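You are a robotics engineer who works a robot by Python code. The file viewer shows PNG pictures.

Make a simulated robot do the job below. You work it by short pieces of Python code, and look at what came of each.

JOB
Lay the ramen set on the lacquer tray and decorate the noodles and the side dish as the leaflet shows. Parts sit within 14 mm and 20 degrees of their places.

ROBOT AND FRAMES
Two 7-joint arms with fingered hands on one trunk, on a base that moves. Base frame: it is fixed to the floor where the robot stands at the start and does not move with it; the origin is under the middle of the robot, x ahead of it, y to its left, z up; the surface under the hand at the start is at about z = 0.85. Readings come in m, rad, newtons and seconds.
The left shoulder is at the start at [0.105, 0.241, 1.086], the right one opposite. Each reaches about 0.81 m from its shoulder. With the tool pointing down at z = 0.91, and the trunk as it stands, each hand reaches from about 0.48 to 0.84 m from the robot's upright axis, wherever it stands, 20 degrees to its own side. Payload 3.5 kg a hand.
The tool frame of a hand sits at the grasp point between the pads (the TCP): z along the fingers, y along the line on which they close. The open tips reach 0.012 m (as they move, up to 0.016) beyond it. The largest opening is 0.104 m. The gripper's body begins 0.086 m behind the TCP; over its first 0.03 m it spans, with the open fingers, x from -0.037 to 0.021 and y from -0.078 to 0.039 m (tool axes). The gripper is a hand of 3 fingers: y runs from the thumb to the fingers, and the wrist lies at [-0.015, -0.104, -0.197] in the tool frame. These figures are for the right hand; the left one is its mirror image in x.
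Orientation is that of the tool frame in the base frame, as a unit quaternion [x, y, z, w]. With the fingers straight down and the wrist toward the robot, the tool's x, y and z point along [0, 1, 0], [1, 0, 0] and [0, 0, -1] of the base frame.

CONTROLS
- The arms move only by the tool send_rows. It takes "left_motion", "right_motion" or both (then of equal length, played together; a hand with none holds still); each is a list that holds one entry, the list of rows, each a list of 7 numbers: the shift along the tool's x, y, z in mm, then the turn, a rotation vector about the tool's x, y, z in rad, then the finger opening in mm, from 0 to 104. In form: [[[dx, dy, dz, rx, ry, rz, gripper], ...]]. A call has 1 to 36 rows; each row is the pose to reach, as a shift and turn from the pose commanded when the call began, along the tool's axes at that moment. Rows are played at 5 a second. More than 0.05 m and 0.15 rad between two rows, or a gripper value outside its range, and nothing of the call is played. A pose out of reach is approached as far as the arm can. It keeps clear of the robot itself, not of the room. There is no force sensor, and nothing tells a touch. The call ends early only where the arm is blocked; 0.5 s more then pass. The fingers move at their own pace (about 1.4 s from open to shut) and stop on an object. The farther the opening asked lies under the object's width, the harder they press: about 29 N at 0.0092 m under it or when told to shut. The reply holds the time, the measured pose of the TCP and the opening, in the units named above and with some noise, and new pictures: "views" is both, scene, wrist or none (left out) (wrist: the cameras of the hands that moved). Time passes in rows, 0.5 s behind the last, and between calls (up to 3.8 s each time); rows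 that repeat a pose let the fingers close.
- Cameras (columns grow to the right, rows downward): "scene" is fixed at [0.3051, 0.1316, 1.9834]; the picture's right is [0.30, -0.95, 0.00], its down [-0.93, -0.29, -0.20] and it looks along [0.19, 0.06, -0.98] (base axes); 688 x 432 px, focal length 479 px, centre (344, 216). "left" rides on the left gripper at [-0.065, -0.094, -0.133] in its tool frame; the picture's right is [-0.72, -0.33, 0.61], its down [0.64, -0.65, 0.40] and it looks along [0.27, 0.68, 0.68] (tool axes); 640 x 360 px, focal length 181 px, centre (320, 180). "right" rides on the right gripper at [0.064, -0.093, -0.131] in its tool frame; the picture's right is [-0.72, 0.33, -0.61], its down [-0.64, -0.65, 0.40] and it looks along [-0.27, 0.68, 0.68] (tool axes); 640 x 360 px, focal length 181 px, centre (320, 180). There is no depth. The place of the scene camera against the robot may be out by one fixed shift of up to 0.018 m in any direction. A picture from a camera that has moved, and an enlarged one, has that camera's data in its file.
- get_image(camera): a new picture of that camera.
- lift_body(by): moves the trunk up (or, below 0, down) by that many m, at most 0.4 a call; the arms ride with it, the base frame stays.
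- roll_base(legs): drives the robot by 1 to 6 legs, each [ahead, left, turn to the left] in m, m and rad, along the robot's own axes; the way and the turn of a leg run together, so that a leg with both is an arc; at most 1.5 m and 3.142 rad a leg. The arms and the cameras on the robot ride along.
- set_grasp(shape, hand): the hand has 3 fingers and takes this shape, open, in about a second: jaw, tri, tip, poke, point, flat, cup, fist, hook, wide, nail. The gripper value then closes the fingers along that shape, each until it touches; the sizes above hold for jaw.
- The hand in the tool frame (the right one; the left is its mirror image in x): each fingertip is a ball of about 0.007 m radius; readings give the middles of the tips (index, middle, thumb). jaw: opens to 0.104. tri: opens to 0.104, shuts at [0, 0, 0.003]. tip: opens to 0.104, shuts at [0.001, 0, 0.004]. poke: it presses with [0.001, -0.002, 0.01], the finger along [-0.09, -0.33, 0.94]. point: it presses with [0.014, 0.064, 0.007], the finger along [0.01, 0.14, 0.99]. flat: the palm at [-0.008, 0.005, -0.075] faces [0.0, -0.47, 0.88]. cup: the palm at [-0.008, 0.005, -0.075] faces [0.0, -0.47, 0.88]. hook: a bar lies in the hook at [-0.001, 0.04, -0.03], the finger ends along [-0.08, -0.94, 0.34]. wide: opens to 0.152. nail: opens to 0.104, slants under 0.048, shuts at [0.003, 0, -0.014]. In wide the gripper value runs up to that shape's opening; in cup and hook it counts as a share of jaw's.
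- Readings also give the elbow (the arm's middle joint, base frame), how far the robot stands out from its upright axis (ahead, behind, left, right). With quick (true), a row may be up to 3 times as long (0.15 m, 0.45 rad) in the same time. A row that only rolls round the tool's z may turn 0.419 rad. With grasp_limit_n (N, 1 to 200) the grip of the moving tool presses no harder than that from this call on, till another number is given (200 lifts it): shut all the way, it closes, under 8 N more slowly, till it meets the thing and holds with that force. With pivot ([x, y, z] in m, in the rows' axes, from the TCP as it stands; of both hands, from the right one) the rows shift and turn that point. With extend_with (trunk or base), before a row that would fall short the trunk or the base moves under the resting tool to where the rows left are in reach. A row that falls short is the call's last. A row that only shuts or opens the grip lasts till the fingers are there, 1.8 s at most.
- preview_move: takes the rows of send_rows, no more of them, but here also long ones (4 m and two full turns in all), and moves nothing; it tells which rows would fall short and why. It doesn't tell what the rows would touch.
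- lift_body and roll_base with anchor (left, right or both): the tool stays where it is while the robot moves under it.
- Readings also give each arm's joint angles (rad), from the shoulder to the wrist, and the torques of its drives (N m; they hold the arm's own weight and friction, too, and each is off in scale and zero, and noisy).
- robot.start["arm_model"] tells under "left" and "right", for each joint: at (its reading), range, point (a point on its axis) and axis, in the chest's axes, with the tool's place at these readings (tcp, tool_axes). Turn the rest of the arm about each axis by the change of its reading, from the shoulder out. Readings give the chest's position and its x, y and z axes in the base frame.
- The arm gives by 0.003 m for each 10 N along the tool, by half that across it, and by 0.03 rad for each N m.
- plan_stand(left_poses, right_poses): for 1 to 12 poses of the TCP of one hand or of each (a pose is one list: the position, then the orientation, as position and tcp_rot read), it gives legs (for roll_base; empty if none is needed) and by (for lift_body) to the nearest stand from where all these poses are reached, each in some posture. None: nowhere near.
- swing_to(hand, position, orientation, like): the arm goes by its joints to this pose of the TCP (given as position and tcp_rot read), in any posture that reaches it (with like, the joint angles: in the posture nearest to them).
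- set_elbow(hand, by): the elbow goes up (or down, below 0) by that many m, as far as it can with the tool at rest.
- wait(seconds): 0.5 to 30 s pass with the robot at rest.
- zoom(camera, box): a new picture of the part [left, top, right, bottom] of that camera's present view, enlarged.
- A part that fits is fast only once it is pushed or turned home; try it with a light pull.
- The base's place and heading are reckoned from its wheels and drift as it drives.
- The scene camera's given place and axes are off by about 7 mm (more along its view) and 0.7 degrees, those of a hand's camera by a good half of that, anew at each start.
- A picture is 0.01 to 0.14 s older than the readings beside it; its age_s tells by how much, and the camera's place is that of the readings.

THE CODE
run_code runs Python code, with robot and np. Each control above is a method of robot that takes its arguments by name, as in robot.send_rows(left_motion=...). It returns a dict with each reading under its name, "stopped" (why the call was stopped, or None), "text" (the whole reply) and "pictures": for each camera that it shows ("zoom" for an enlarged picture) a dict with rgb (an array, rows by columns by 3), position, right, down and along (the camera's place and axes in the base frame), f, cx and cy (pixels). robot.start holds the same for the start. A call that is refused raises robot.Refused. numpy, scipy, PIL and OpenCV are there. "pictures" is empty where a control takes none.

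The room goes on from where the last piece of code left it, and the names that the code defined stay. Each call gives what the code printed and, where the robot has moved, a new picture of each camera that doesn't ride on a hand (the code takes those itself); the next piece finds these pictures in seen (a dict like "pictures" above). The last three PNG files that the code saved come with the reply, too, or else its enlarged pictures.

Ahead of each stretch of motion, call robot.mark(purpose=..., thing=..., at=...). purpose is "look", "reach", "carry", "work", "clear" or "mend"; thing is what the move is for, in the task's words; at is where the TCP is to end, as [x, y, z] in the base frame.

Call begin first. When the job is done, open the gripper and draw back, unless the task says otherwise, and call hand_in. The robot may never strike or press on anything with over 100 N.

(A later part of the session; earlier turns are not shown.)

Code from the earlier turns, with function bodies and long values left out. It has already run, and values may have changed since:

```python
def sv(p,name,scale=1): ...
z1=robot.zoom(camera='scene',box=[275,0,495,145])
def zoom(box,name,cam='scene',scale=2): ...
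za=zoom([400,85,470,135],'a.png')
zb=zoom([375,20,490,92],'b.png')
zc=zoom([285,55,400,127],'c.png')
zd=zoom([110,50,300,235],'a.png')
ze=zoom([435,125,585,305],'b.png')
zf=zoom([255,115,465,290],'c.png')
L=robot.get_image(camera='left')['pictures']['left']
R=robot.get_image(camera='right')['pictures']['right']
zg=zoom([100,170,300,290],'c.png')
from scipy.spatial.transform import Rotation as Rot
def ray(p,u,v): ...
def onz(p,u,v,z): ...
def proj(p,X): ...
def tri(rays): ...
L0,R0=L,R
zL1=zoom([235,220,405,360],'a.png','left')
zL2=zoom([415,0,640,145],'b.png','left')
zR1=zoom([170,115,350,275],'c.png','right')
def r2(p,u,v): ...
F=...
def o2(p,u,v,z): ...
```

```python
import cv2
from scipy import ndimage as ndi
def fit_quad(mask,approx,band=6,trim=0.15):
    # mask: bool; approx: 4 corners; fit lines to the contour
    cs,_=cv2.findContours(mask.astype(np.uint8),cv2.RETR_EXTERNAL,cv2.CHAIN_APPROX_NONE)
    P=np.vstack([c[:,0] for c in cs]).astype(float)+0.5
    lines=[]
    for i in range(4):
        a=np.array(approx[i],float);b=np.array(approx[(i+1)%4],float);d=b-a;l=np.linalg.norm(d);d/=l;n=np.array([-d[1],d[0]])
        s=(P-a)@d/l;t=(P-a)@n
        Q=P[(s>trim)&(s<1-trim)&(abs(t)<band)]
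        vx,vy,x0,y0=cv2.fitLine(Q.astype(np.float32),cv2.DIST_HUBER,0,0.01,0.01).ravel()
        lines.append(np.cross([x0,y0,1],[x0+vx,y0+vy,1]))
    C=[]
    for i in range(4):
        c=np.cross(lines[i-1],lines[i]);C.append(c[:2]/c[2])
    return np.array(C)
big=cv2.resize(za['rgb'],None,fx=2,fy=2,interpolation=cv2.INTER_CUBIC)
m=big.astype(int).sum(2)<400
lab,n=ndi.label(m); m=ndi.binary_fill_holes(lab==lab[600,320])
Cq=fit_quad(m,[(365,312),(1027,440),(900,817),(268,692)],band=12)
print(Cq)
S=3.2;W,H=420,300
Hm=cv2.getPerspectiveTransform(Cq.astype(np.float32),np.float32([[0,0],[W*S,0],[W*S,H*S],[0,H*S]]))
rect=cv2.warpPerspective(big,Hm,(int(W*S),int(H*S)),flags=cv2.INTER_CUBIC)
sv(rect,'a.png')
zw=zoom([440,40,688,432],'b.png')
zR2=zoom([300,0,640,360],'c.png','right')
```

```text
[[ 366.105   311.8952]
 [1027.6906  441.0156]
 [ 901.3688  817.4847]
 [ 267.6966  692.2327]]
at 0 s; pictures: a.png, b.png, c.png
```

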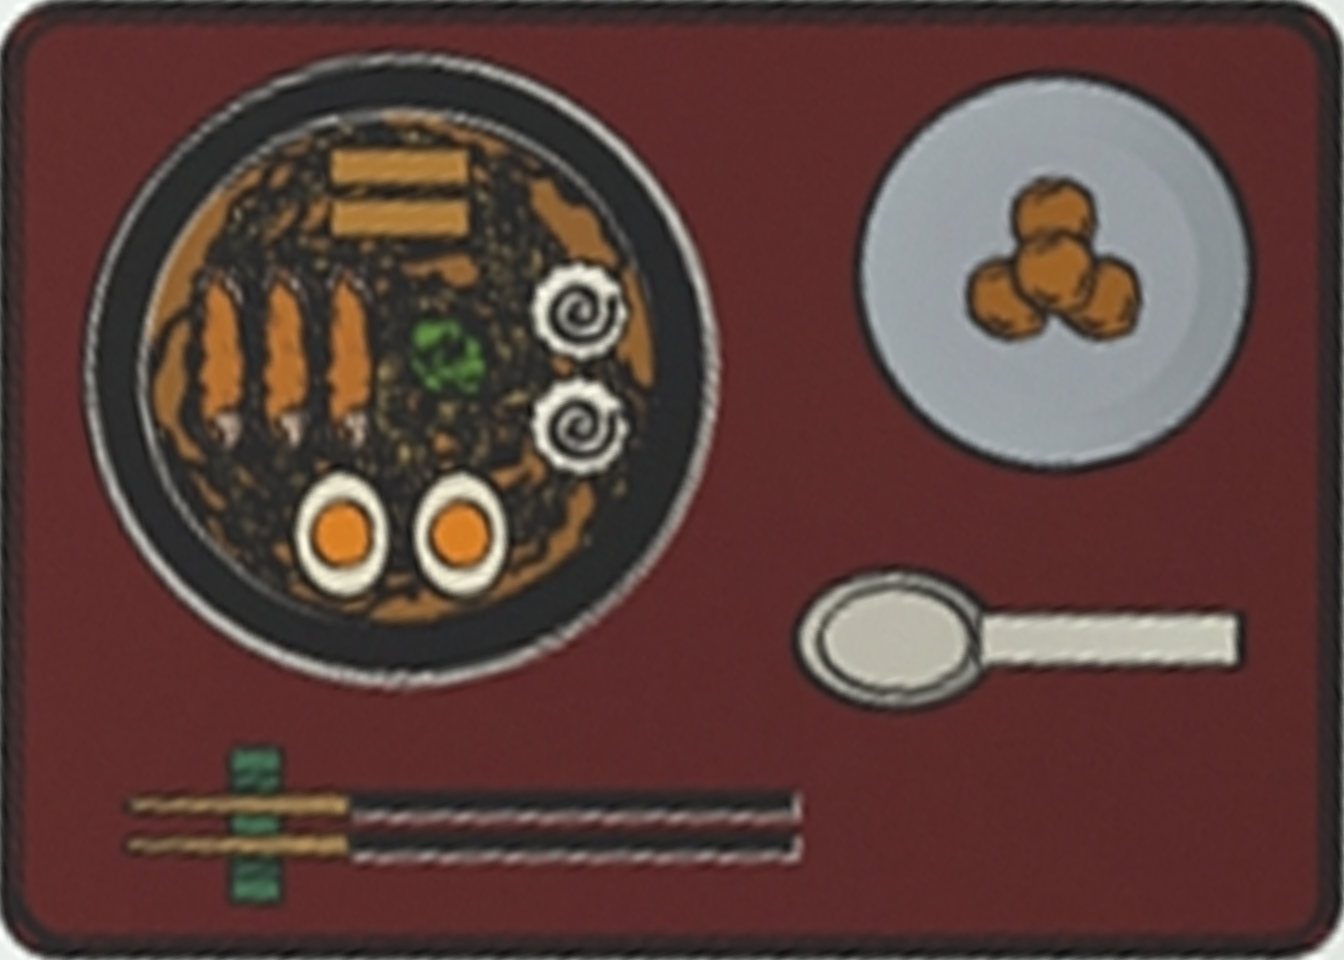

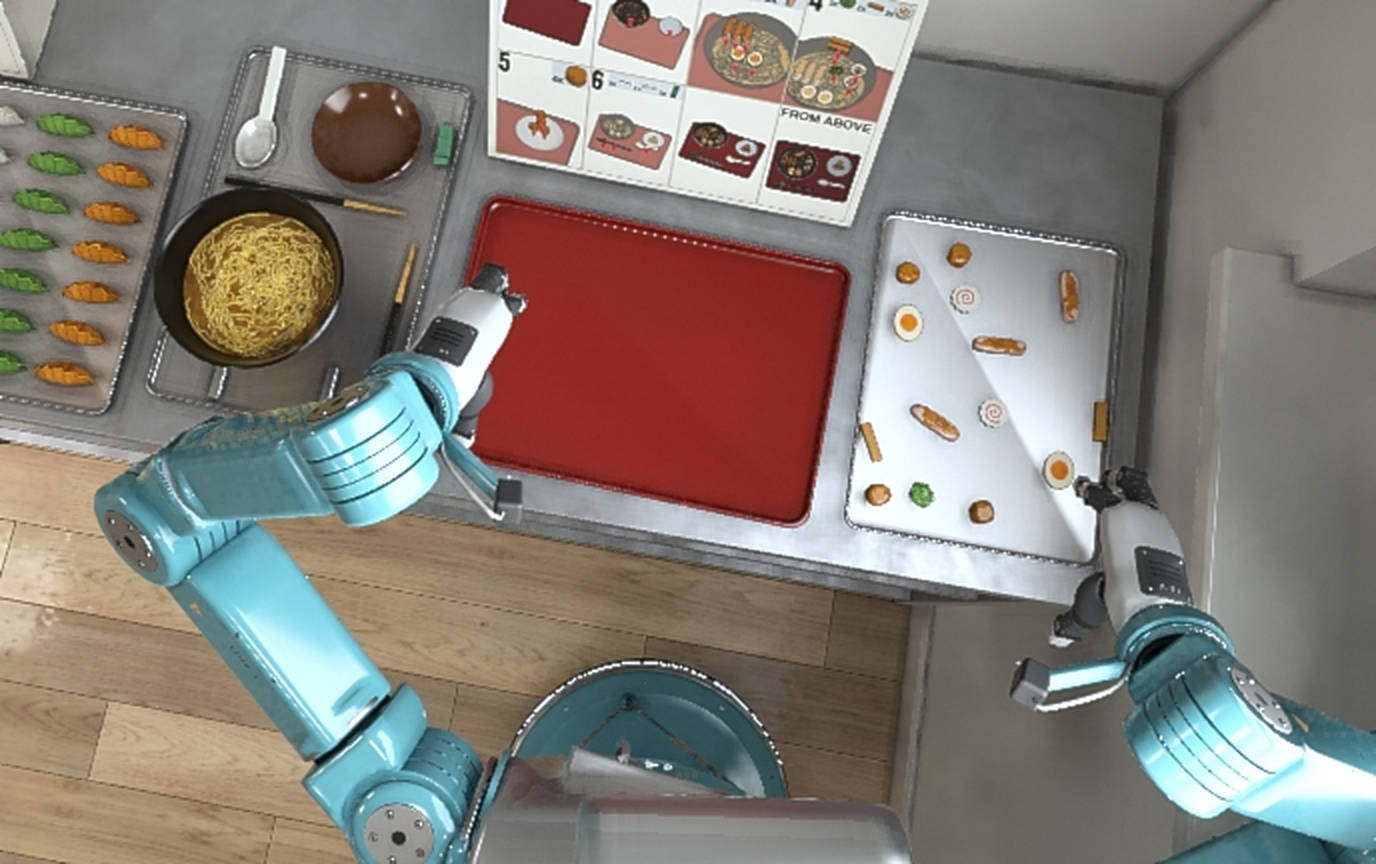

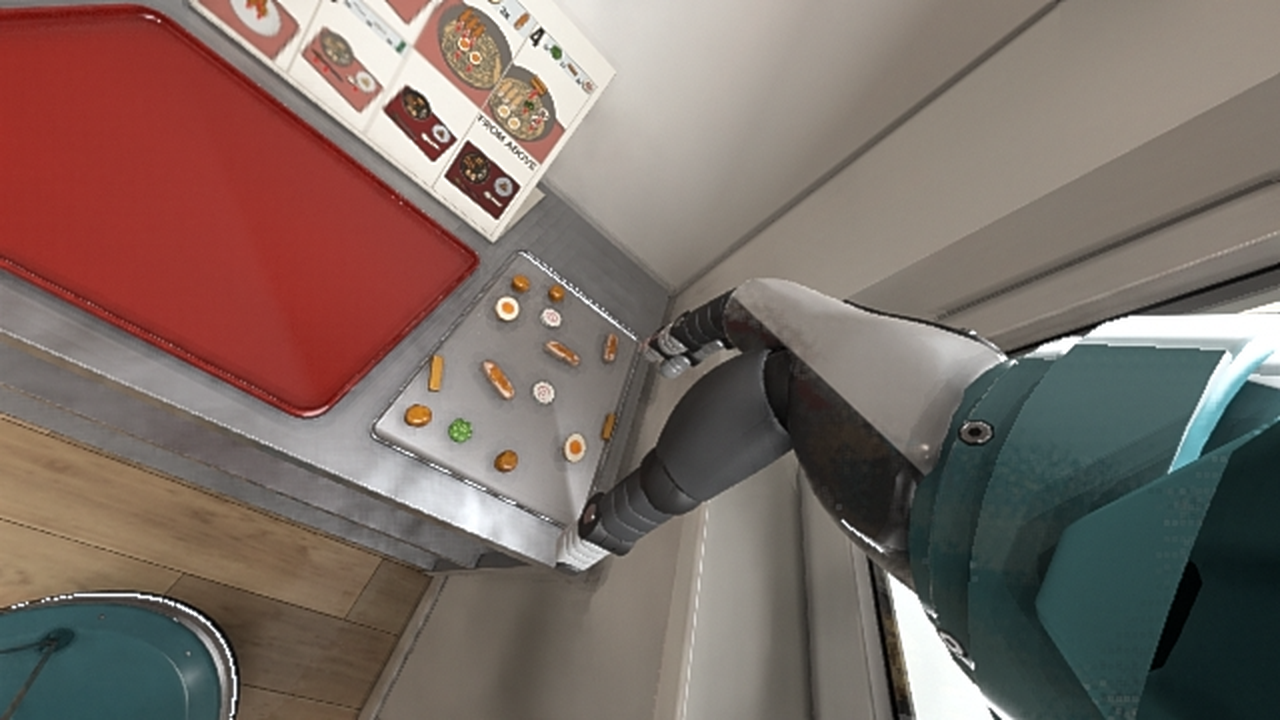

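```python
from scipy.optimize import least_squares
S0=robot.start['pictures']['scene']
zbowl=zoom([120,115,235,215],'a.png')
zplate=zoom([160,55,285,140],'b.png')
zLb=zoom([240,245,340,355],'c.png','left')
am=robot.start['arm_model']
def fk_chest(side,q,full=False):
    m=am[side];Rm=np.eye(3);t=np.zeros(3);pts=[];axs=[]
    for i in range(7):
        a=np.array(m['axis'][i]);a=a/np.linalg.norm(a);p=np.array(m['point'][i])
        pts.append(Rm@p+t);axs.append(Rm@a)
        Ri=Rot.from_rotvec(a*(q[i]-m['at'][i])).as_matrix()
        t=Rm@(p-Ri@p)+t;Rm=Rm@Ri
    P=Rm@np.array(m['tcp'])+t;Rt=Rm@np.array(m['tool_axes']).T
    return (P,Rt,np.array(pts),np.array(axs)) if full else (P,Rt)
st=robot.start
Cp=np.array(st['chest position']);CR=np.array(st['chest axes']).T
for s in ('left','right'):
    P,Rt,pts,_=fk_chest(s,st[s+'_joint angles'],True);print(Cp+CR@P,CR@Rt,Cp+pts@CR.T)
```

```text
[0.4494 0.285  1.1704] [[-0.0015  1.     -0.0014]
 [ 1.      0.0015 -0.0008]
 [-0.0009 -0.0014 -1.    ]] [[0.1059 0.1728 1.0856]
 [0.1059 0.2398 1.0856]
 [0.1526 0.3154 1.1027]
 [0.2731 0.4795 1.1654]
 [0.3085 0.4342 1.2394]
 [0.3453 0.3001 1.3678]
 [0.3783 0.3001 1.3238]]
[ 0.4374 -0.1928  1.1692] [[ 0.001   1.     -0.0014]
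 [ 1.     -0.001  -0.0005]
 [-0.0005 -0.0014 -1.    ]] [[ 0.1059 -0.1742  1.0856]
 [ 0.1059 -0.2412  1.0856]
 [ 0.1649 -0.3038  1.1138]
 [ 0.3112 -0.432   1.2007]
 [ 0.3323 -0.3676  1.2652]
 [ 0.3332 -0.2077  1.3667]
 [ 0.3662 -0.2078  1.3227]]
at 0 s; pictures: a.png, b.png, c.png
```

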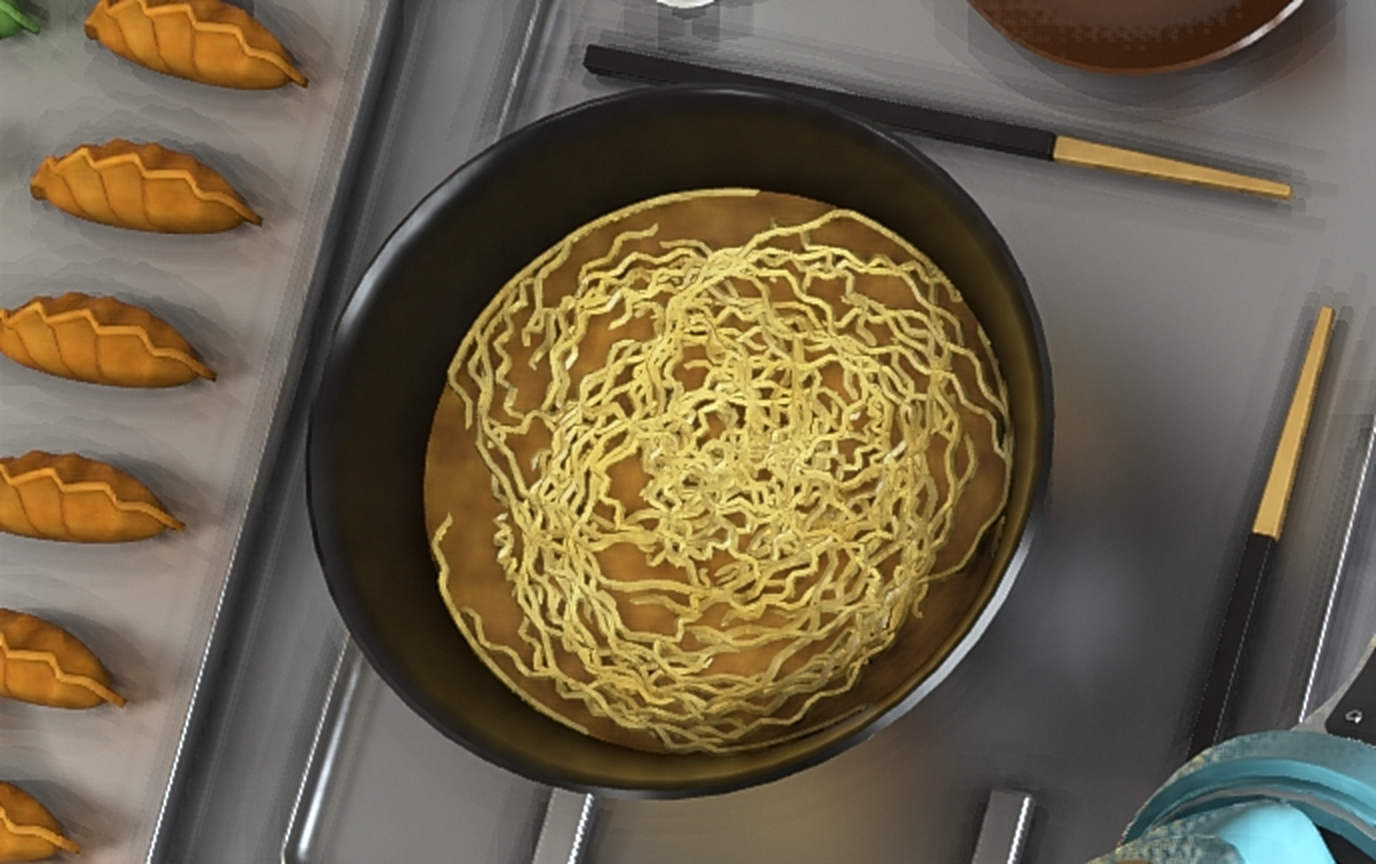

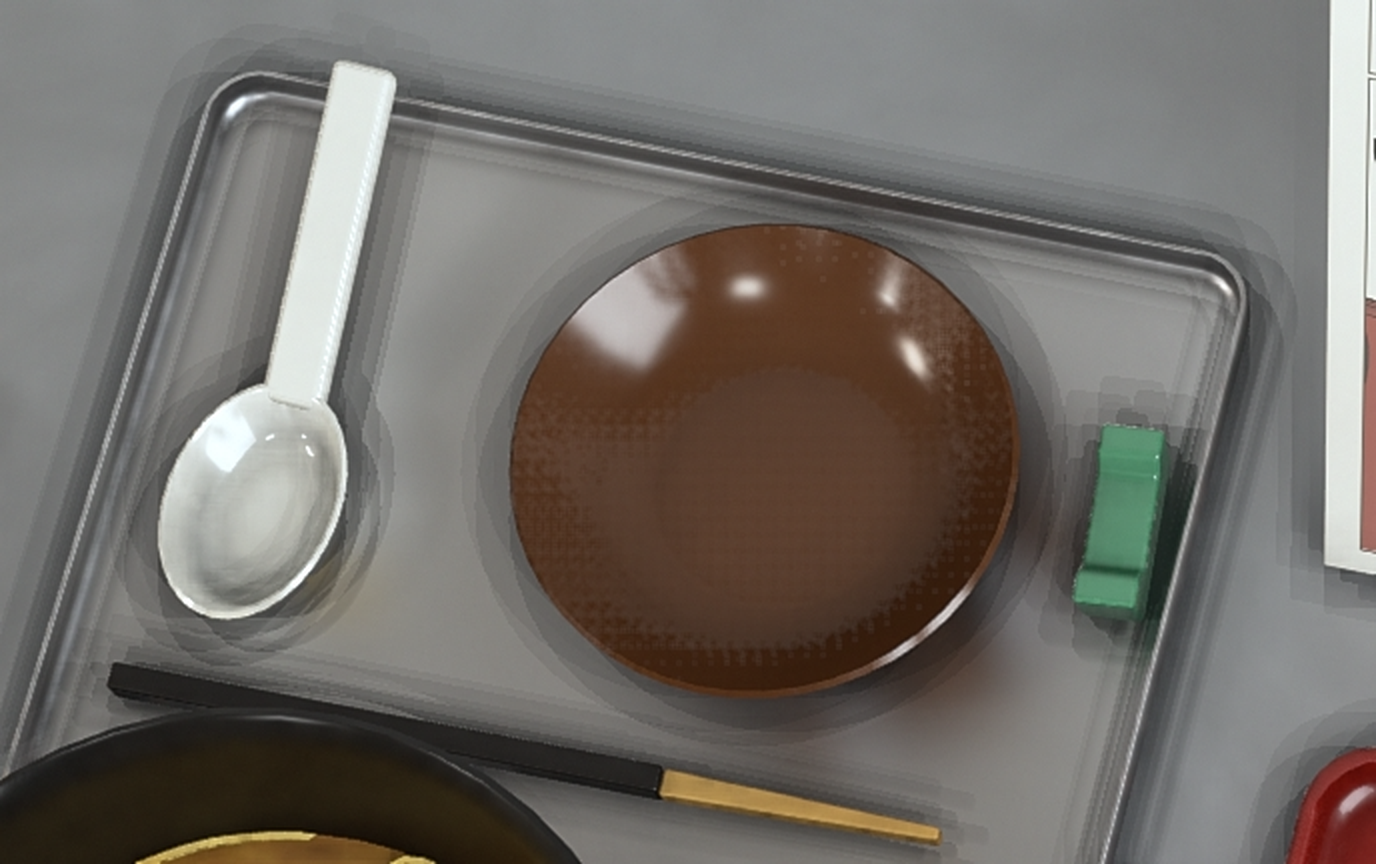

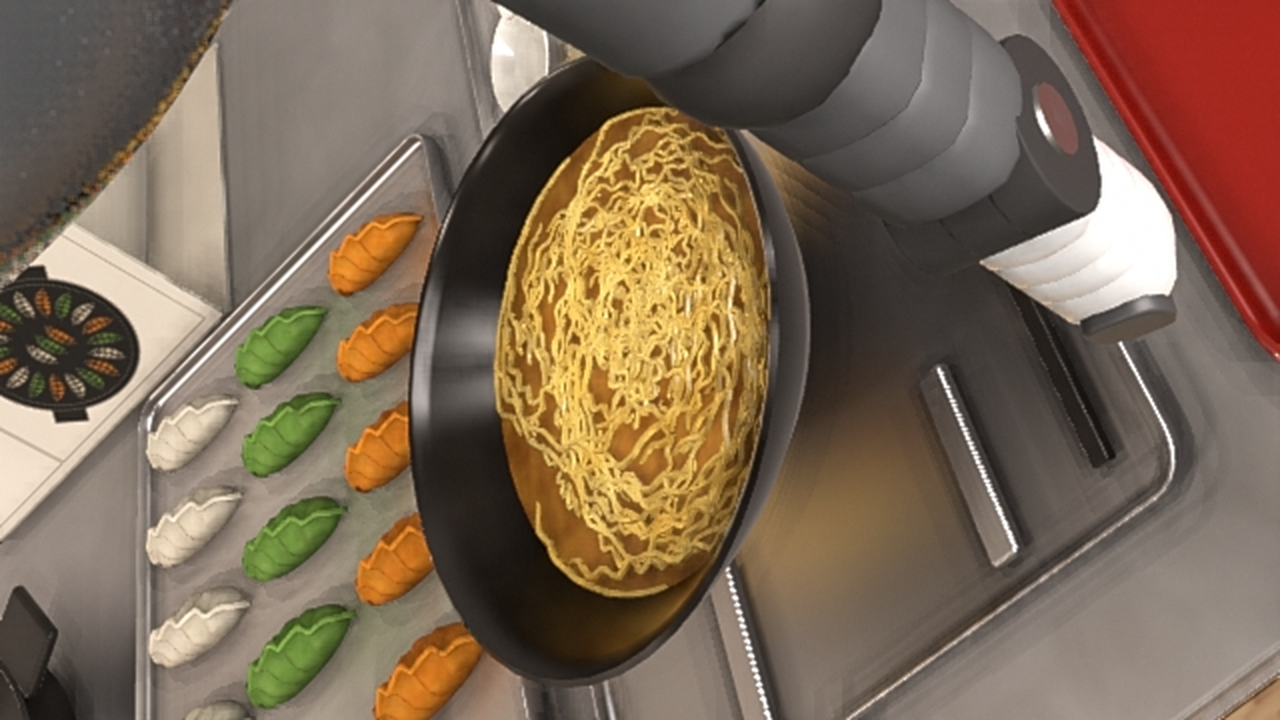

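```python
zLl=zoom([255,5,425,200],'a.png','left')
zRl=zoom([90,0,315,125],'b.png','right')
zRf=zoom([265,140,385,300],'c.png','right')
BL=tri([r2(z1['pictures']['zoom'],93,658),r2(L0,641,392)]);BR=tri([r2(z1['pictures']['zoom'],1077,851),r2(L0,841,202),r2(R0,492,241)]);TR=tri([r2(z1['pictures']['zoom'],1307,171),r2(L0,704,25),r2(R0,615,70)])
print(BL,BR,TR,sep='\n')
def toolpose(r,side): return np.array(r[side+'_position']),Rot.from_quat(r[side+'_tcp_rot']).as_matrix()
for s,pp in (('left',L0),('right',R0),('right',zRf)):
    P,Rt=toolpose(st,s)
    print(s,2*proj(pp,P+np.array(st[s+'_fingertips'])@Rt.T))
```

```text
(array([0.74  , 0.4214, 0.8601]), [0.0015028171406052818, 0.001502817140605277])
(array([0.7803, 0.0034, 0.8485]), [0.00529742274914901, 0.004517518024605901, 0.003923593802623715])
(array([0.9315, 0.0163, 1.1066]), [0.006952919347908181, 0.007667599544249237, 0.004715041834210515])
left [[623.0105 346.6822]
 [605.7052 364.2105]
 [703.9891 557.8769]]
right [[656.3296 346.6761]
 [675.1107 365.675 ]
 [570.2112 561.7451]]
right [[654.3507 150.0138]
 [696.6185 192.7719]
 [460.5367 634.0379]]
at 0 s; pictures: a.png, b.png, c.png
```

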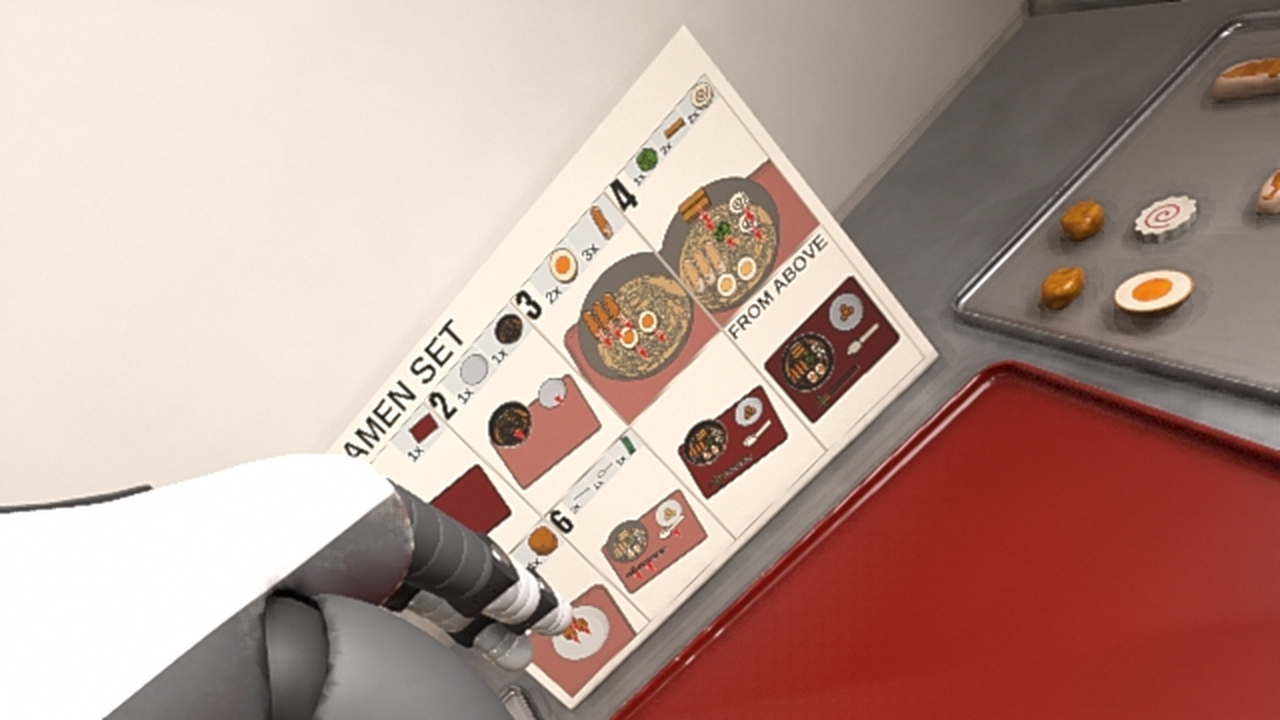

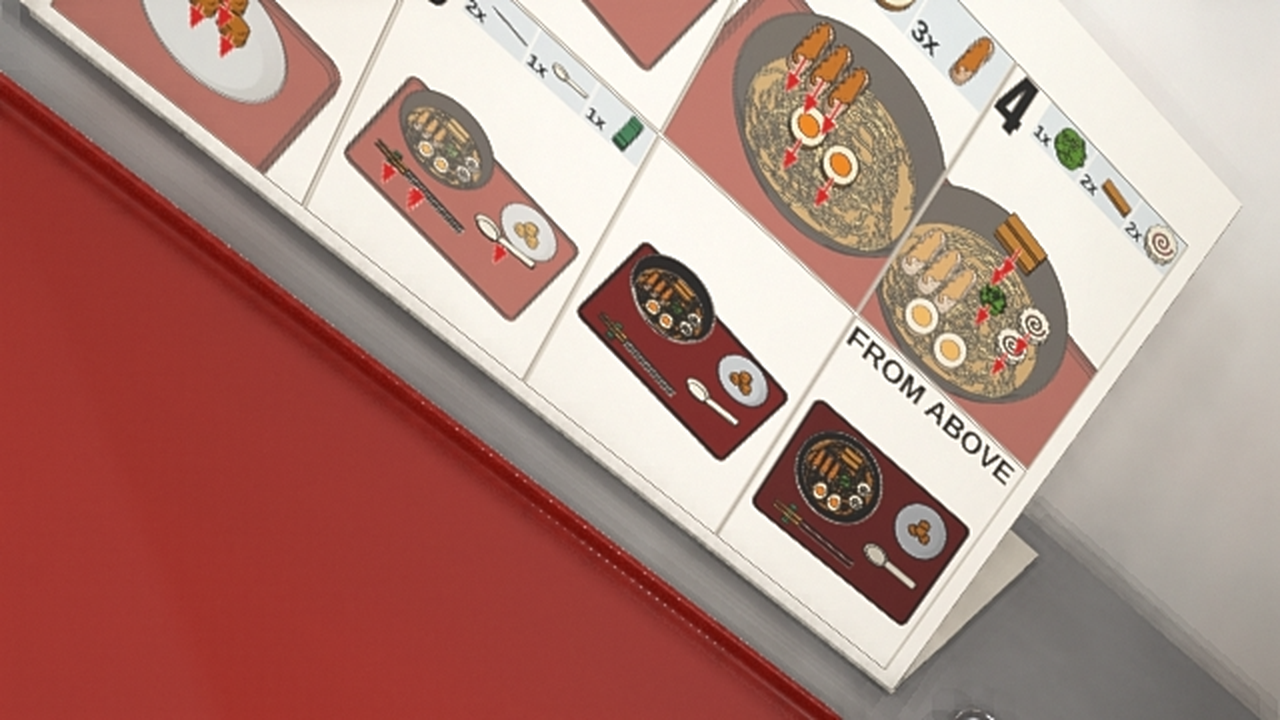

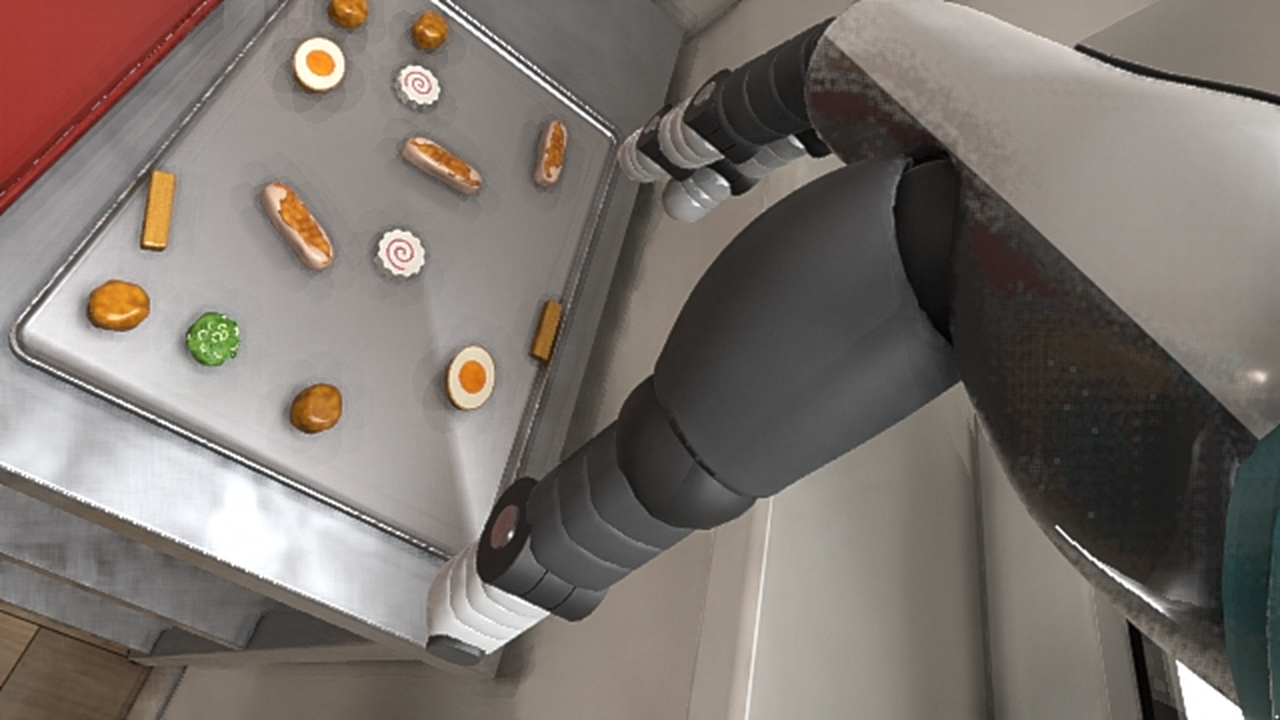

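```python
Z1=z1['pictures']['zoom']
def tag(p,cam,stand=0): p['cam']=cam;p['stand']=stand;return p
for p in (S0,Z1,za,zb,zc,zd,ze,zf,zg,zw,zbowl,zplate): tag(p,'scene')
for p in (L0,zL1,zL2,zLb,zLl): tag(p,'left')
for p in (R0,zR1,zR2,zRl,zRf): tag(p,'right')
def rectify(p,O,eu,ev,w,h,s):
    # plane image: pixel (i,j) -> O+eu*i/s+ev*j/s
    i,j=np.meshgrid(np.arange(int(w*s))+.5,np.arange(int(h*s))+.5)
    X=O+i[...,None]/s*eu+j[...,None]/s*ev
    uv=proj(p,X).astype(np.float32)-0.5
    return cv2.remap(p['rgb'],uv[...,0],uv[...,1],cv2.INTER_CUBIC,borderValue=0)
def plane_matches(pa,pbs,O,eu,ev,w,h,s=1500,half=24,srch=40,step=45,thr=0.8):
    A=cv2.GaussianBlur(cv2.cvtColor(rectify(pa,O,eu,ev,w,h,s),cv2.COLOR_RGB2GRAY),(0,0),1.2)
    Bs=[cv2.GaussianBlur(cv2.cvtColor(rectify(pb,O,eu,ev,w,h,s),cv2.COLOR_RGB2GRAY),(0,0),1.0) for pb in pbs]
    pts=cv2.goodFeaturesToTrack(A,80,0.03,step*0.6,blockSize=15)[:,0].astype(int)
    out=[]
    X=lambda i,j:O+(i+.5)/s*eu+(j+.5)/s*ev
    for i,j in pts:
        if min(i,j)<half+srch or i+half+srch>=A.shape[1] or j+half+srch>=A.shape[0]: continue
        T=A[j-half:j+half+1,i-half:i+half+1]
        if (T==0).any(): continue
        ob=[(pa,*proj(pa,X(i,j)))]
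        for pb,B in zip(pbs,Bs):
            Wd=B[j-half-srch:j+half+srch+1,i-half-srch:i+half+srch+1]
            c=cv2.matchTemplate(Wd,T,cv2.TM_CCOEFF_NORMED);_,mx,_,(a,b)=cv2.minMaxLoc(c)
            if mx<thr or a in(0,2*srch) or b in(0,2*srch): continue
            da=0.5*(c[b,a-1]-c[b,a+1])/(c[b,a-1]-2*mx+c[b,a+1]);db=0.5*(c[b-1,a]-c[b+1,a])/(c[b-1,a]-2*mx+c[b+1,a])
            ob.append((pb,*proj(pb,X(i+a+da-srch,j+b+db-srch))))
        if len(ob)>1: out.append(ob)
    return out
lu=BR[0]-BL[0];lu[2]=0;lu/=np.linalg.norm(lu);lv=BR[0]-TR[0];lv-=lu*(lv@lu);lh=np.linalg.norm(lv);lv/=lh
LO=TR[0]-lu*0.45-lv*0.03
M0=plane_matches(Z1,[zLl,zRl],LO,lu,lv,0.48,0.36)
print(len(M0),[len(o) for o in M0])
h2=lambda o:[(p,u/2,v/2) for p,u,v in o]
OBS=[(o,1.0) for o in M0]
man=[F['egg1'],F['nar1'],F['nar2'],F['egg2'],F['scal'],
 [(zbowl,1032,796),(zLb,943,366)],[(zg,432,364),(zL1,590,700)],[(zd,378,262),(zLb,421,217)],[(zd,229,235),(zLb,327,310)],[(zd,80,212),(zLb,238,399)],[(zd,208,319),(zLb,341,397)],[(zd,53,293),(zLb,243,491)],[(zd,177,401),(zLb,346,506)],[(zd,153,477),(zLb,354,612)]]
OBS+=[(h2(o),1.5) for o in man]
# calibration model
CAL={'scene':np.zeros(6),'left':np.zeros(6),'right':np.zeros(6),'stands':{0:np.zeros(3)}}
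def cal(p,C=None):
    C=C or CAL;c=C[p['cam']]
    Rc=np.array([p['right'],p['down'],p['along']]).T
    u_,_,vt=np.linalg.svd(Rc);Rc=u_@vt
    pos=np.array(p['position'])+Rc@c[:3];Rc=Rc@Rot.from_rotvec(c[3:]).as_matrix()
    if p['cam']!='scene':
        Rw,tw=standT(p['stand'],C);pos=Rw@pos+tw;Rc=Rw@Rc
    q=dict(p);q.update(position=pos,right=Rc[:,0],down=Rc[:,1],along=Rc[:,2]);return q
PIV={0:np.zeros(3)}
def standT(k,C=None):
    C=C or CAL;s=C['stands'][k];Rw=Rot.from_rotvec([0,0,s[2]]).as_matrix()
    return Rw,PIV[k]-Rw@PIV[k]+np.array([s[0],s[1],0])
KNOWN=[]  # (picture,u,v,point in reported base frame,stand,sigma_m)
def bundle(verbose=True):
    ks=[k for k in CAL['stands'] if k!=0]
    def unpack(x):
        C={'scene':x[:6],'left':x[6:12],'right':x[12:18],'stands':{0:np.zeros(3)}}
        for i,k in enumerate(ks): C['stands'][k]=x[18+3*i:21+3*i]
        return C
    sig=np.array([.012]*3+[.010]*3+([.003]*3+[.006]*3)*2+[.01,.01,.015]*len(ks))
    def res(x):
        C=unpack(x);cache={};out=[x/sig]
        def g(p):
            if id(p) not in cache: cache[id(p)]=cal(p,C)
            return cache[id(p)]
        for o,w in OBS:
            rs=[ray(g(p),u,v) for p,u,v in o];X,_=tri(rs)
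            for oo,d in rs: out.append(np.cross(X-oo,d)/(0.0005*w))
        for p,u,v,X,k,sg in KNOWN:
            Rw,tw=standT(k,C);oo,d=ray(g(p),u,v);out.append(np.cross(Rw@X+tw-oo,d)/sg)
        return np.concatenate(out)
    x0=np.concatenate([CAL['scene'],CAL['left'],CAL['right']]+[CAL['stands'][k] for k in ks])
    r=least_squares(res,x0,loss='soft_l1',x_scale=sig,f_scale=1.5)
    CAL.update(unpack(r.x))
    if verbose:
        print(CAL);print('rms',np.sqrt(np.mean(r.fun[len(sig):]**2)),'prior',r.fun[:len(sig)].round(1))
        print('sd',np.sqrt(np.diag(np.linalg.inv(r.jac.T@r.jac))))
def tipk(p,r,side,i,u,v,sg=0.001):
    P,Rt=toolpose(r,side);KNOWN.append((p,u/2,v/2,P+Rt@np.array(r[side+'_fingertips'][i]),p['stand'],sg))
tipk(zRf,st,'right',1,688,197);tipk(zLl,st,'left',1,510,650)
bundle()
def T3(o): return tri([ray(cal(p),u/2,v/2) for p,u,v in o])
for o in man: print(T3(o))
```

```text
63 [2, 2, 2, 2, 3, 3, 3, 3, 3, 3, 3, 2, 3, 3, 2, 3, 3, 3, 3, 2, 3, 2, 2, 3, 2, 2, 3, 3, 3, 3, 2, 2, 3, 3, 3, 3, 3, 2, 3, 3, 3, 3, 2, 3, 3, 3, 3, 3, 3, 2, 3, 3, 3, 2, 3, 3, 3, 2, 3, 3, 3, 3, 3]
{'scene': array([ 0.0095,  0.0009, -0.002 , -0.0024, -0.0103,  0.0085]), 'left': array([-0.0021,  0.0006,  0.0048, -0.002 , -0.001 , -0.0057]), 'right': array([ 0.0015, -0.0001, -0.0088,  0.0055, -0.0004,  0.0013]), 'stands': {0: array([0., 0., 0.])}}
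rms 0.15404504106681935 prior [ 0.8  0.1 -0.2 -0.2 -1.   0.8 -0.7  0.2  1.6 -0.3 -0.2 -0.9  0.5 -0.  -2.9  0.9 -0.1  0.2]
sd [0.0037 0.0053 0.0039 0.0047 0.0039 0.0037 0.0013 0.0012 0.0045 0.004  0.0043 0.0032 0.0013 0.0014 0.0046 0.005  0.004  0.0029]
(array([ 0.6818, -0.0799,  0.8682]), [0.0005089464926868598, 0.0004030790696213581, 0.00026328300316927])
(array([ 0.7303, -0.1349,  0.8591]), [0.00031533630980109845, 0.0004715420486599118, 0.0002498936962328846])
(array([ 0.6145, -0.1935,  0.8591]), [0.00011258861998452546, 0.0005393874500291219, 0.0005186322458073709])
(array([ 0.5716, -0.2708,  0.868 ]), [0.00023481470100201532, 0.00023481470100211263])
(array([ 0.5057, -0.1398,  0.8626]), [0.00025157347998552935, 0.0005816745718357328, 0.0004312465448336626])
(array([0.4537, 0.5024, 0.856 ]), [0.0002489398729478054, 0.0002489398729477913])
(array([0.3846, 0.615 , 0.8615]), [0.00027523034836271964, 0.00027523034836275407])
(array([0.6413, 0.7821, 0.8598]), [6.919197867197374e-05, 6.919197867211056e-05])
(array([0.6317, 0.8659, 0.86  ]), [0.0005516572770964978, 0.0005516572770965011])
(array([0.6206, 0.9486, 0.8608]), [0.0002735068561568332, 0.00027350685615695015])
(array([0.5847, 0.8585, 0.8586]), [0.0004950103765433206, 0.0004950103765432185])
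(array([0.574 , 0.9444, 0.8597]), [0.0005316841773049069, 0.0005316841773047494])
(array([0.536 , 0.8556, 0.8598]), [7.482181378280928e-05, 7.482181378271918e-05])
(array([0.4924, 0.8501, 0.8613]), [5.986683246427825e-05, 5.9866832464307475e-05])
at 0 s; pictures: none, as the robot has not moved
```

```python
def fit_circle(obs,x0,fixz=None,fixr=None):
    rs=[ray(cal(p),u/2,v/2) for p,pts in obs for u,v in pts]
    def res(x):
        z=x[2] if fixz is None else fixz; r=x[3] if fixr is None else fixr
        return [np.linalg.norm((o+d*(z-o[2])/d[2])[:2]-x[:2])-r for o,d in rs]
    r=least_squares(res,x0);x=r.x.copy()
    if fixz is not None:x[2]=fixz
    if fixr is not None:x[3]=fixr
    return x,np.abs(r.fun).max()
rimS=[(306,455),(700,86),(1055,405),(665,799),(420,200),(935,160),(400,700),(930,700)]
rimL=[(410,400),(575,687),(470,158),(432,560),(540,80),(660,645)]
print(fit_circle([(zbowl,rimS[:4]),(zLb,rimL)],[.5,.6,.92,.095]))
brS=[(424,480),(720,188),(1015,450),(715,755)]
brL=[(495,365),(620,597),(655,107),(530,210)]
print(fit_circle([(zbowl,brS),(zLb,brL)],[.5,.6,.89,.075]))
def overlay(p,curves,name,scale=2,pts=None):
    im=cv2.resize(p['rgb'],None,fx=scale,fy=scale,interpolation=cv2.INTER_CUBIC);q=cal(p)
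    cols=[(0,255,255),(255,0,255),(0,255,0),(0,80,255),(255,255,0)]
    for i,c in enumerate(curves):
        for u,v in proj(q,np.array(c))*scale:
            if abs(u)<1e4 and abs(v)<1e4: cv2.circle(im,(int(u*16-8),int(v*16-8)),16,cols[i%5],-1,cv2.LINE_AA,4)
    if pts is not None:
        for u,v in proj(q,np.array(pts))*scale: cv2.drawMarker(im,(int(u),int(v)),(0,255,255),cv2.MARKER_CROSS,12,1)
    sv(im,name)
def circ(c,n=90):
    a=np.linspace(0,2*np.pi,n,endpoint=False);return np.c_[c[0]+c[3]*np.cos(a),c[1]+c[3]*np.sin(a),np.full(n,c[2])]
rim0=fit_circle([(zbowl,rimS[:4]),(zLb,rimL)],[.5,.6,.92,.095])[0];br0=fit_circle([(zbowl,brS),(zLb,brL)],[.5,.6,.89,.075])[0]
overlay(zbowl,[circ(rim0),circ(br0)],'a.png');overlay(zLb,[circ(rim0),circ(br0)],'b.png')
for z in (0.865,0.87,0.875,0.88): print(fit_circle([(zplate,[(510,465),(780,223),(1020,450),(750,698)])],[.7,.56,z,.06],fixz=z))
# tray
def redmask(p):
    a=p['rgb'].astype(int);m=(a[...,0]>a[...,1]*1.6+10)&(a[...,0]>a[...,2]*1.6+10)
    lab,n=ndi.label(m);k=np.argmax(np.bincount(lab[lab>0]));return ndi.binary_fill_holes(lab==k)
Cs=fit_quad(redmask(zf),np.array([(312,65),(1135,218),(1030,815),(180,640)])/2,band=5)
Cl=fit_quad(redmask(L0),np.array([(657,410),(878,204),(1190,316),(786,608)])/2,band=4)
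for a,b in zip(Cs,Cl): print(tri([ray(cal(zf),*a),ray(cal(L0),*b)]),onz(cal(zf),*a,0.862))
```

```text
(array([0.5069, 0.5951, 0.9438, 0.0984]), np.float64(0.0012635629066510279))
(array([0.5067, 0.5944, 0.9164, 0.0798]), np.float64(0.00043941461689478434))
(array([0.7217, 0.5637, 0.865 , 0.0632]), np.float64(7.420115745511435e-05))
(array([0.7199, 0.5617, 0.87  , 0.0629]), np.float64(7.386646649568118e-05))
(array([0.718 , 0.5597, 0.875 , 0.0626]), np.float64(7.353390396797055e-05))
(array([0.7162, 0.5578, 0.88  , 0.0623]), np.float64(7.320433602061444e-05))
(array([0.6925, 0.4074, 0.865 ]), [0.0009584321030052487, 0.0009584321030052121]) [0.6932 0.4091 0.862 ]
(array([ 0.7304, -0.0097,  0.8548]), [0.0015487530644090403, 0.0015487530644088107]) [ 0.7288 -0.0078  0.862 ]
(array([ 0.4348, -0.0316,  0.8616]), [0.0026341053473872404, 0.002634105347387167]) [ 0.4321 -0.0319  0.862 ]
(array([0.3944, 0.3839, 0.861 ]), [0.001183872708738951, 0.0011838727087390346]) [0.3955 0.3836 0.862 ]
at 0 s; pictures: a.png, b.png
```

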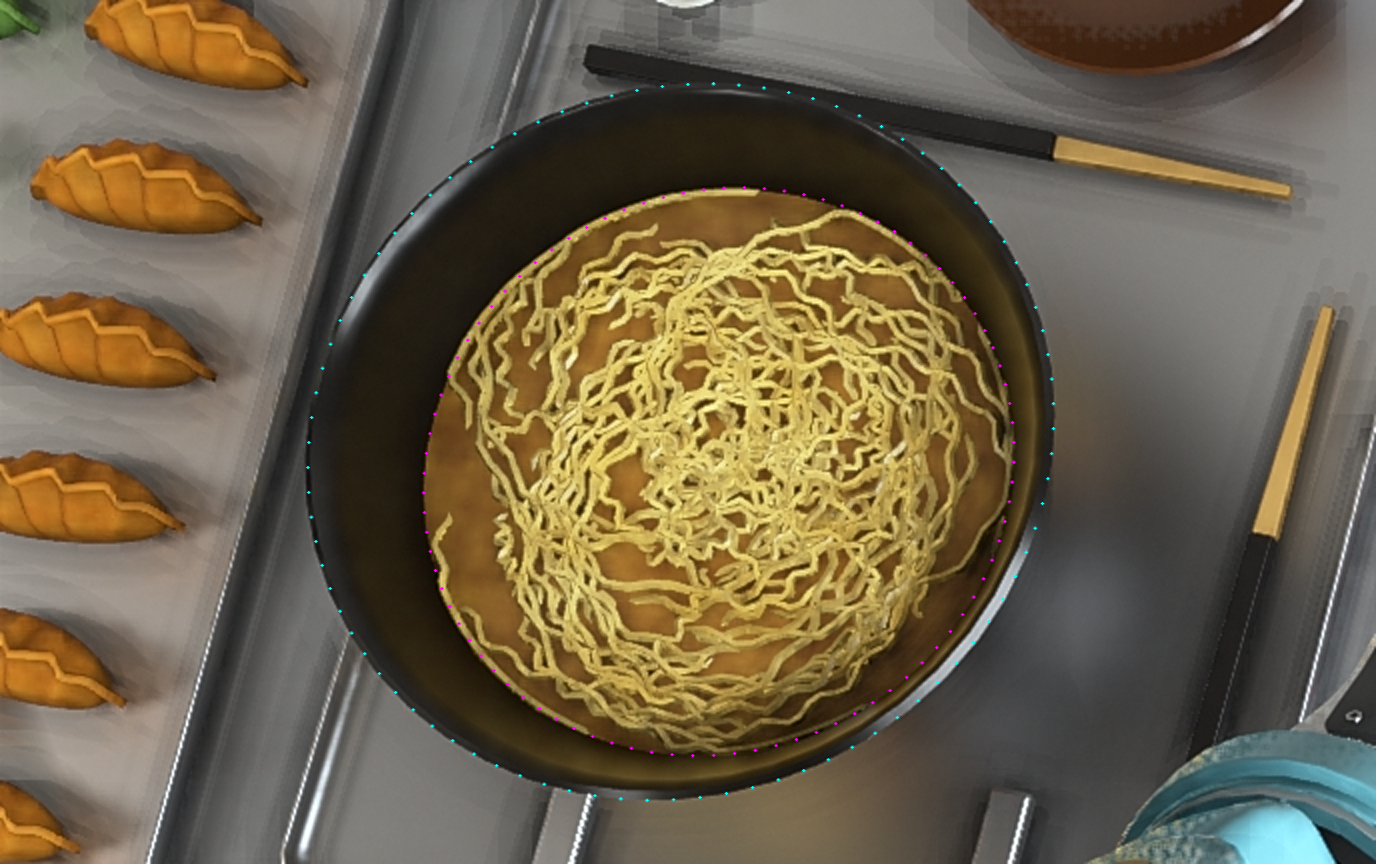

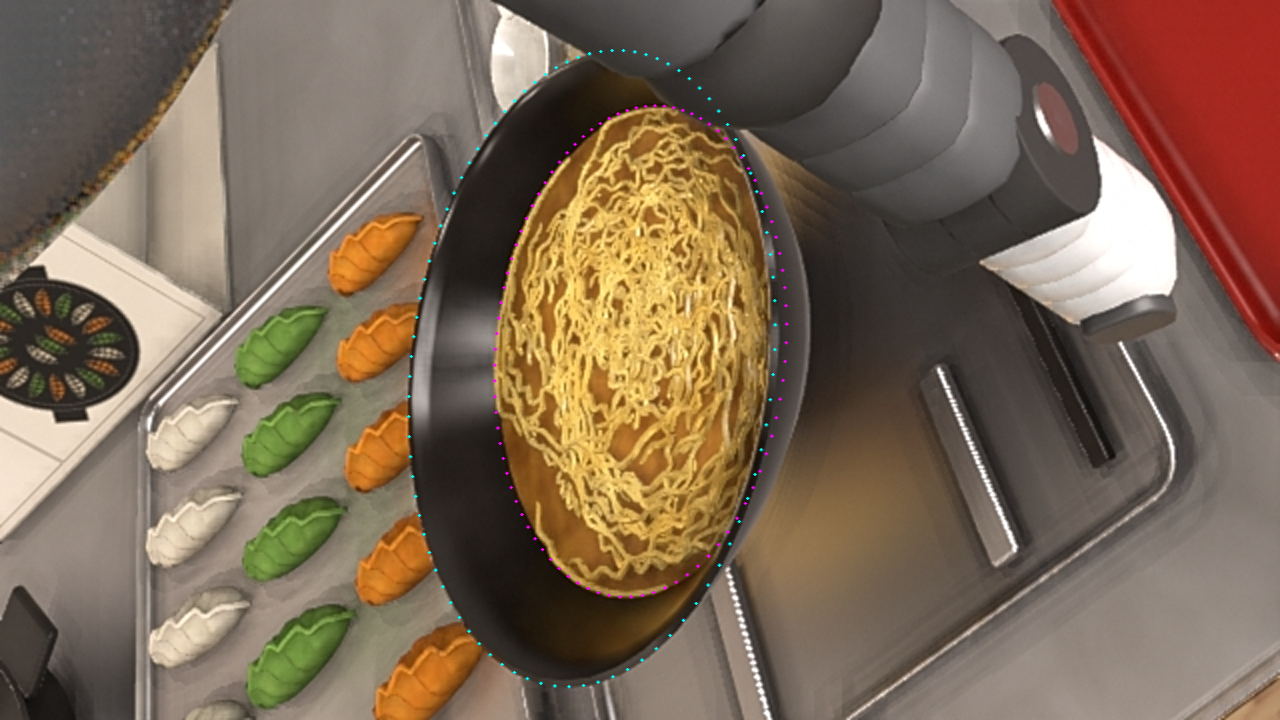

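```python
zt1=zoom([455,140,570,212],'a.png')
zt2=zoom([450,212,572,288],'b.png')
tag(zt1,'scene');tag(zt2,'scene')
sv(cv2.resize(rect[80:660,120:700],None,fx=1.6,fy=1.6,interpolation=cv2.INTER_CUBIC),'c.png')
```

```text
at 0 s; pictures: a.png, b.png, c.png
```

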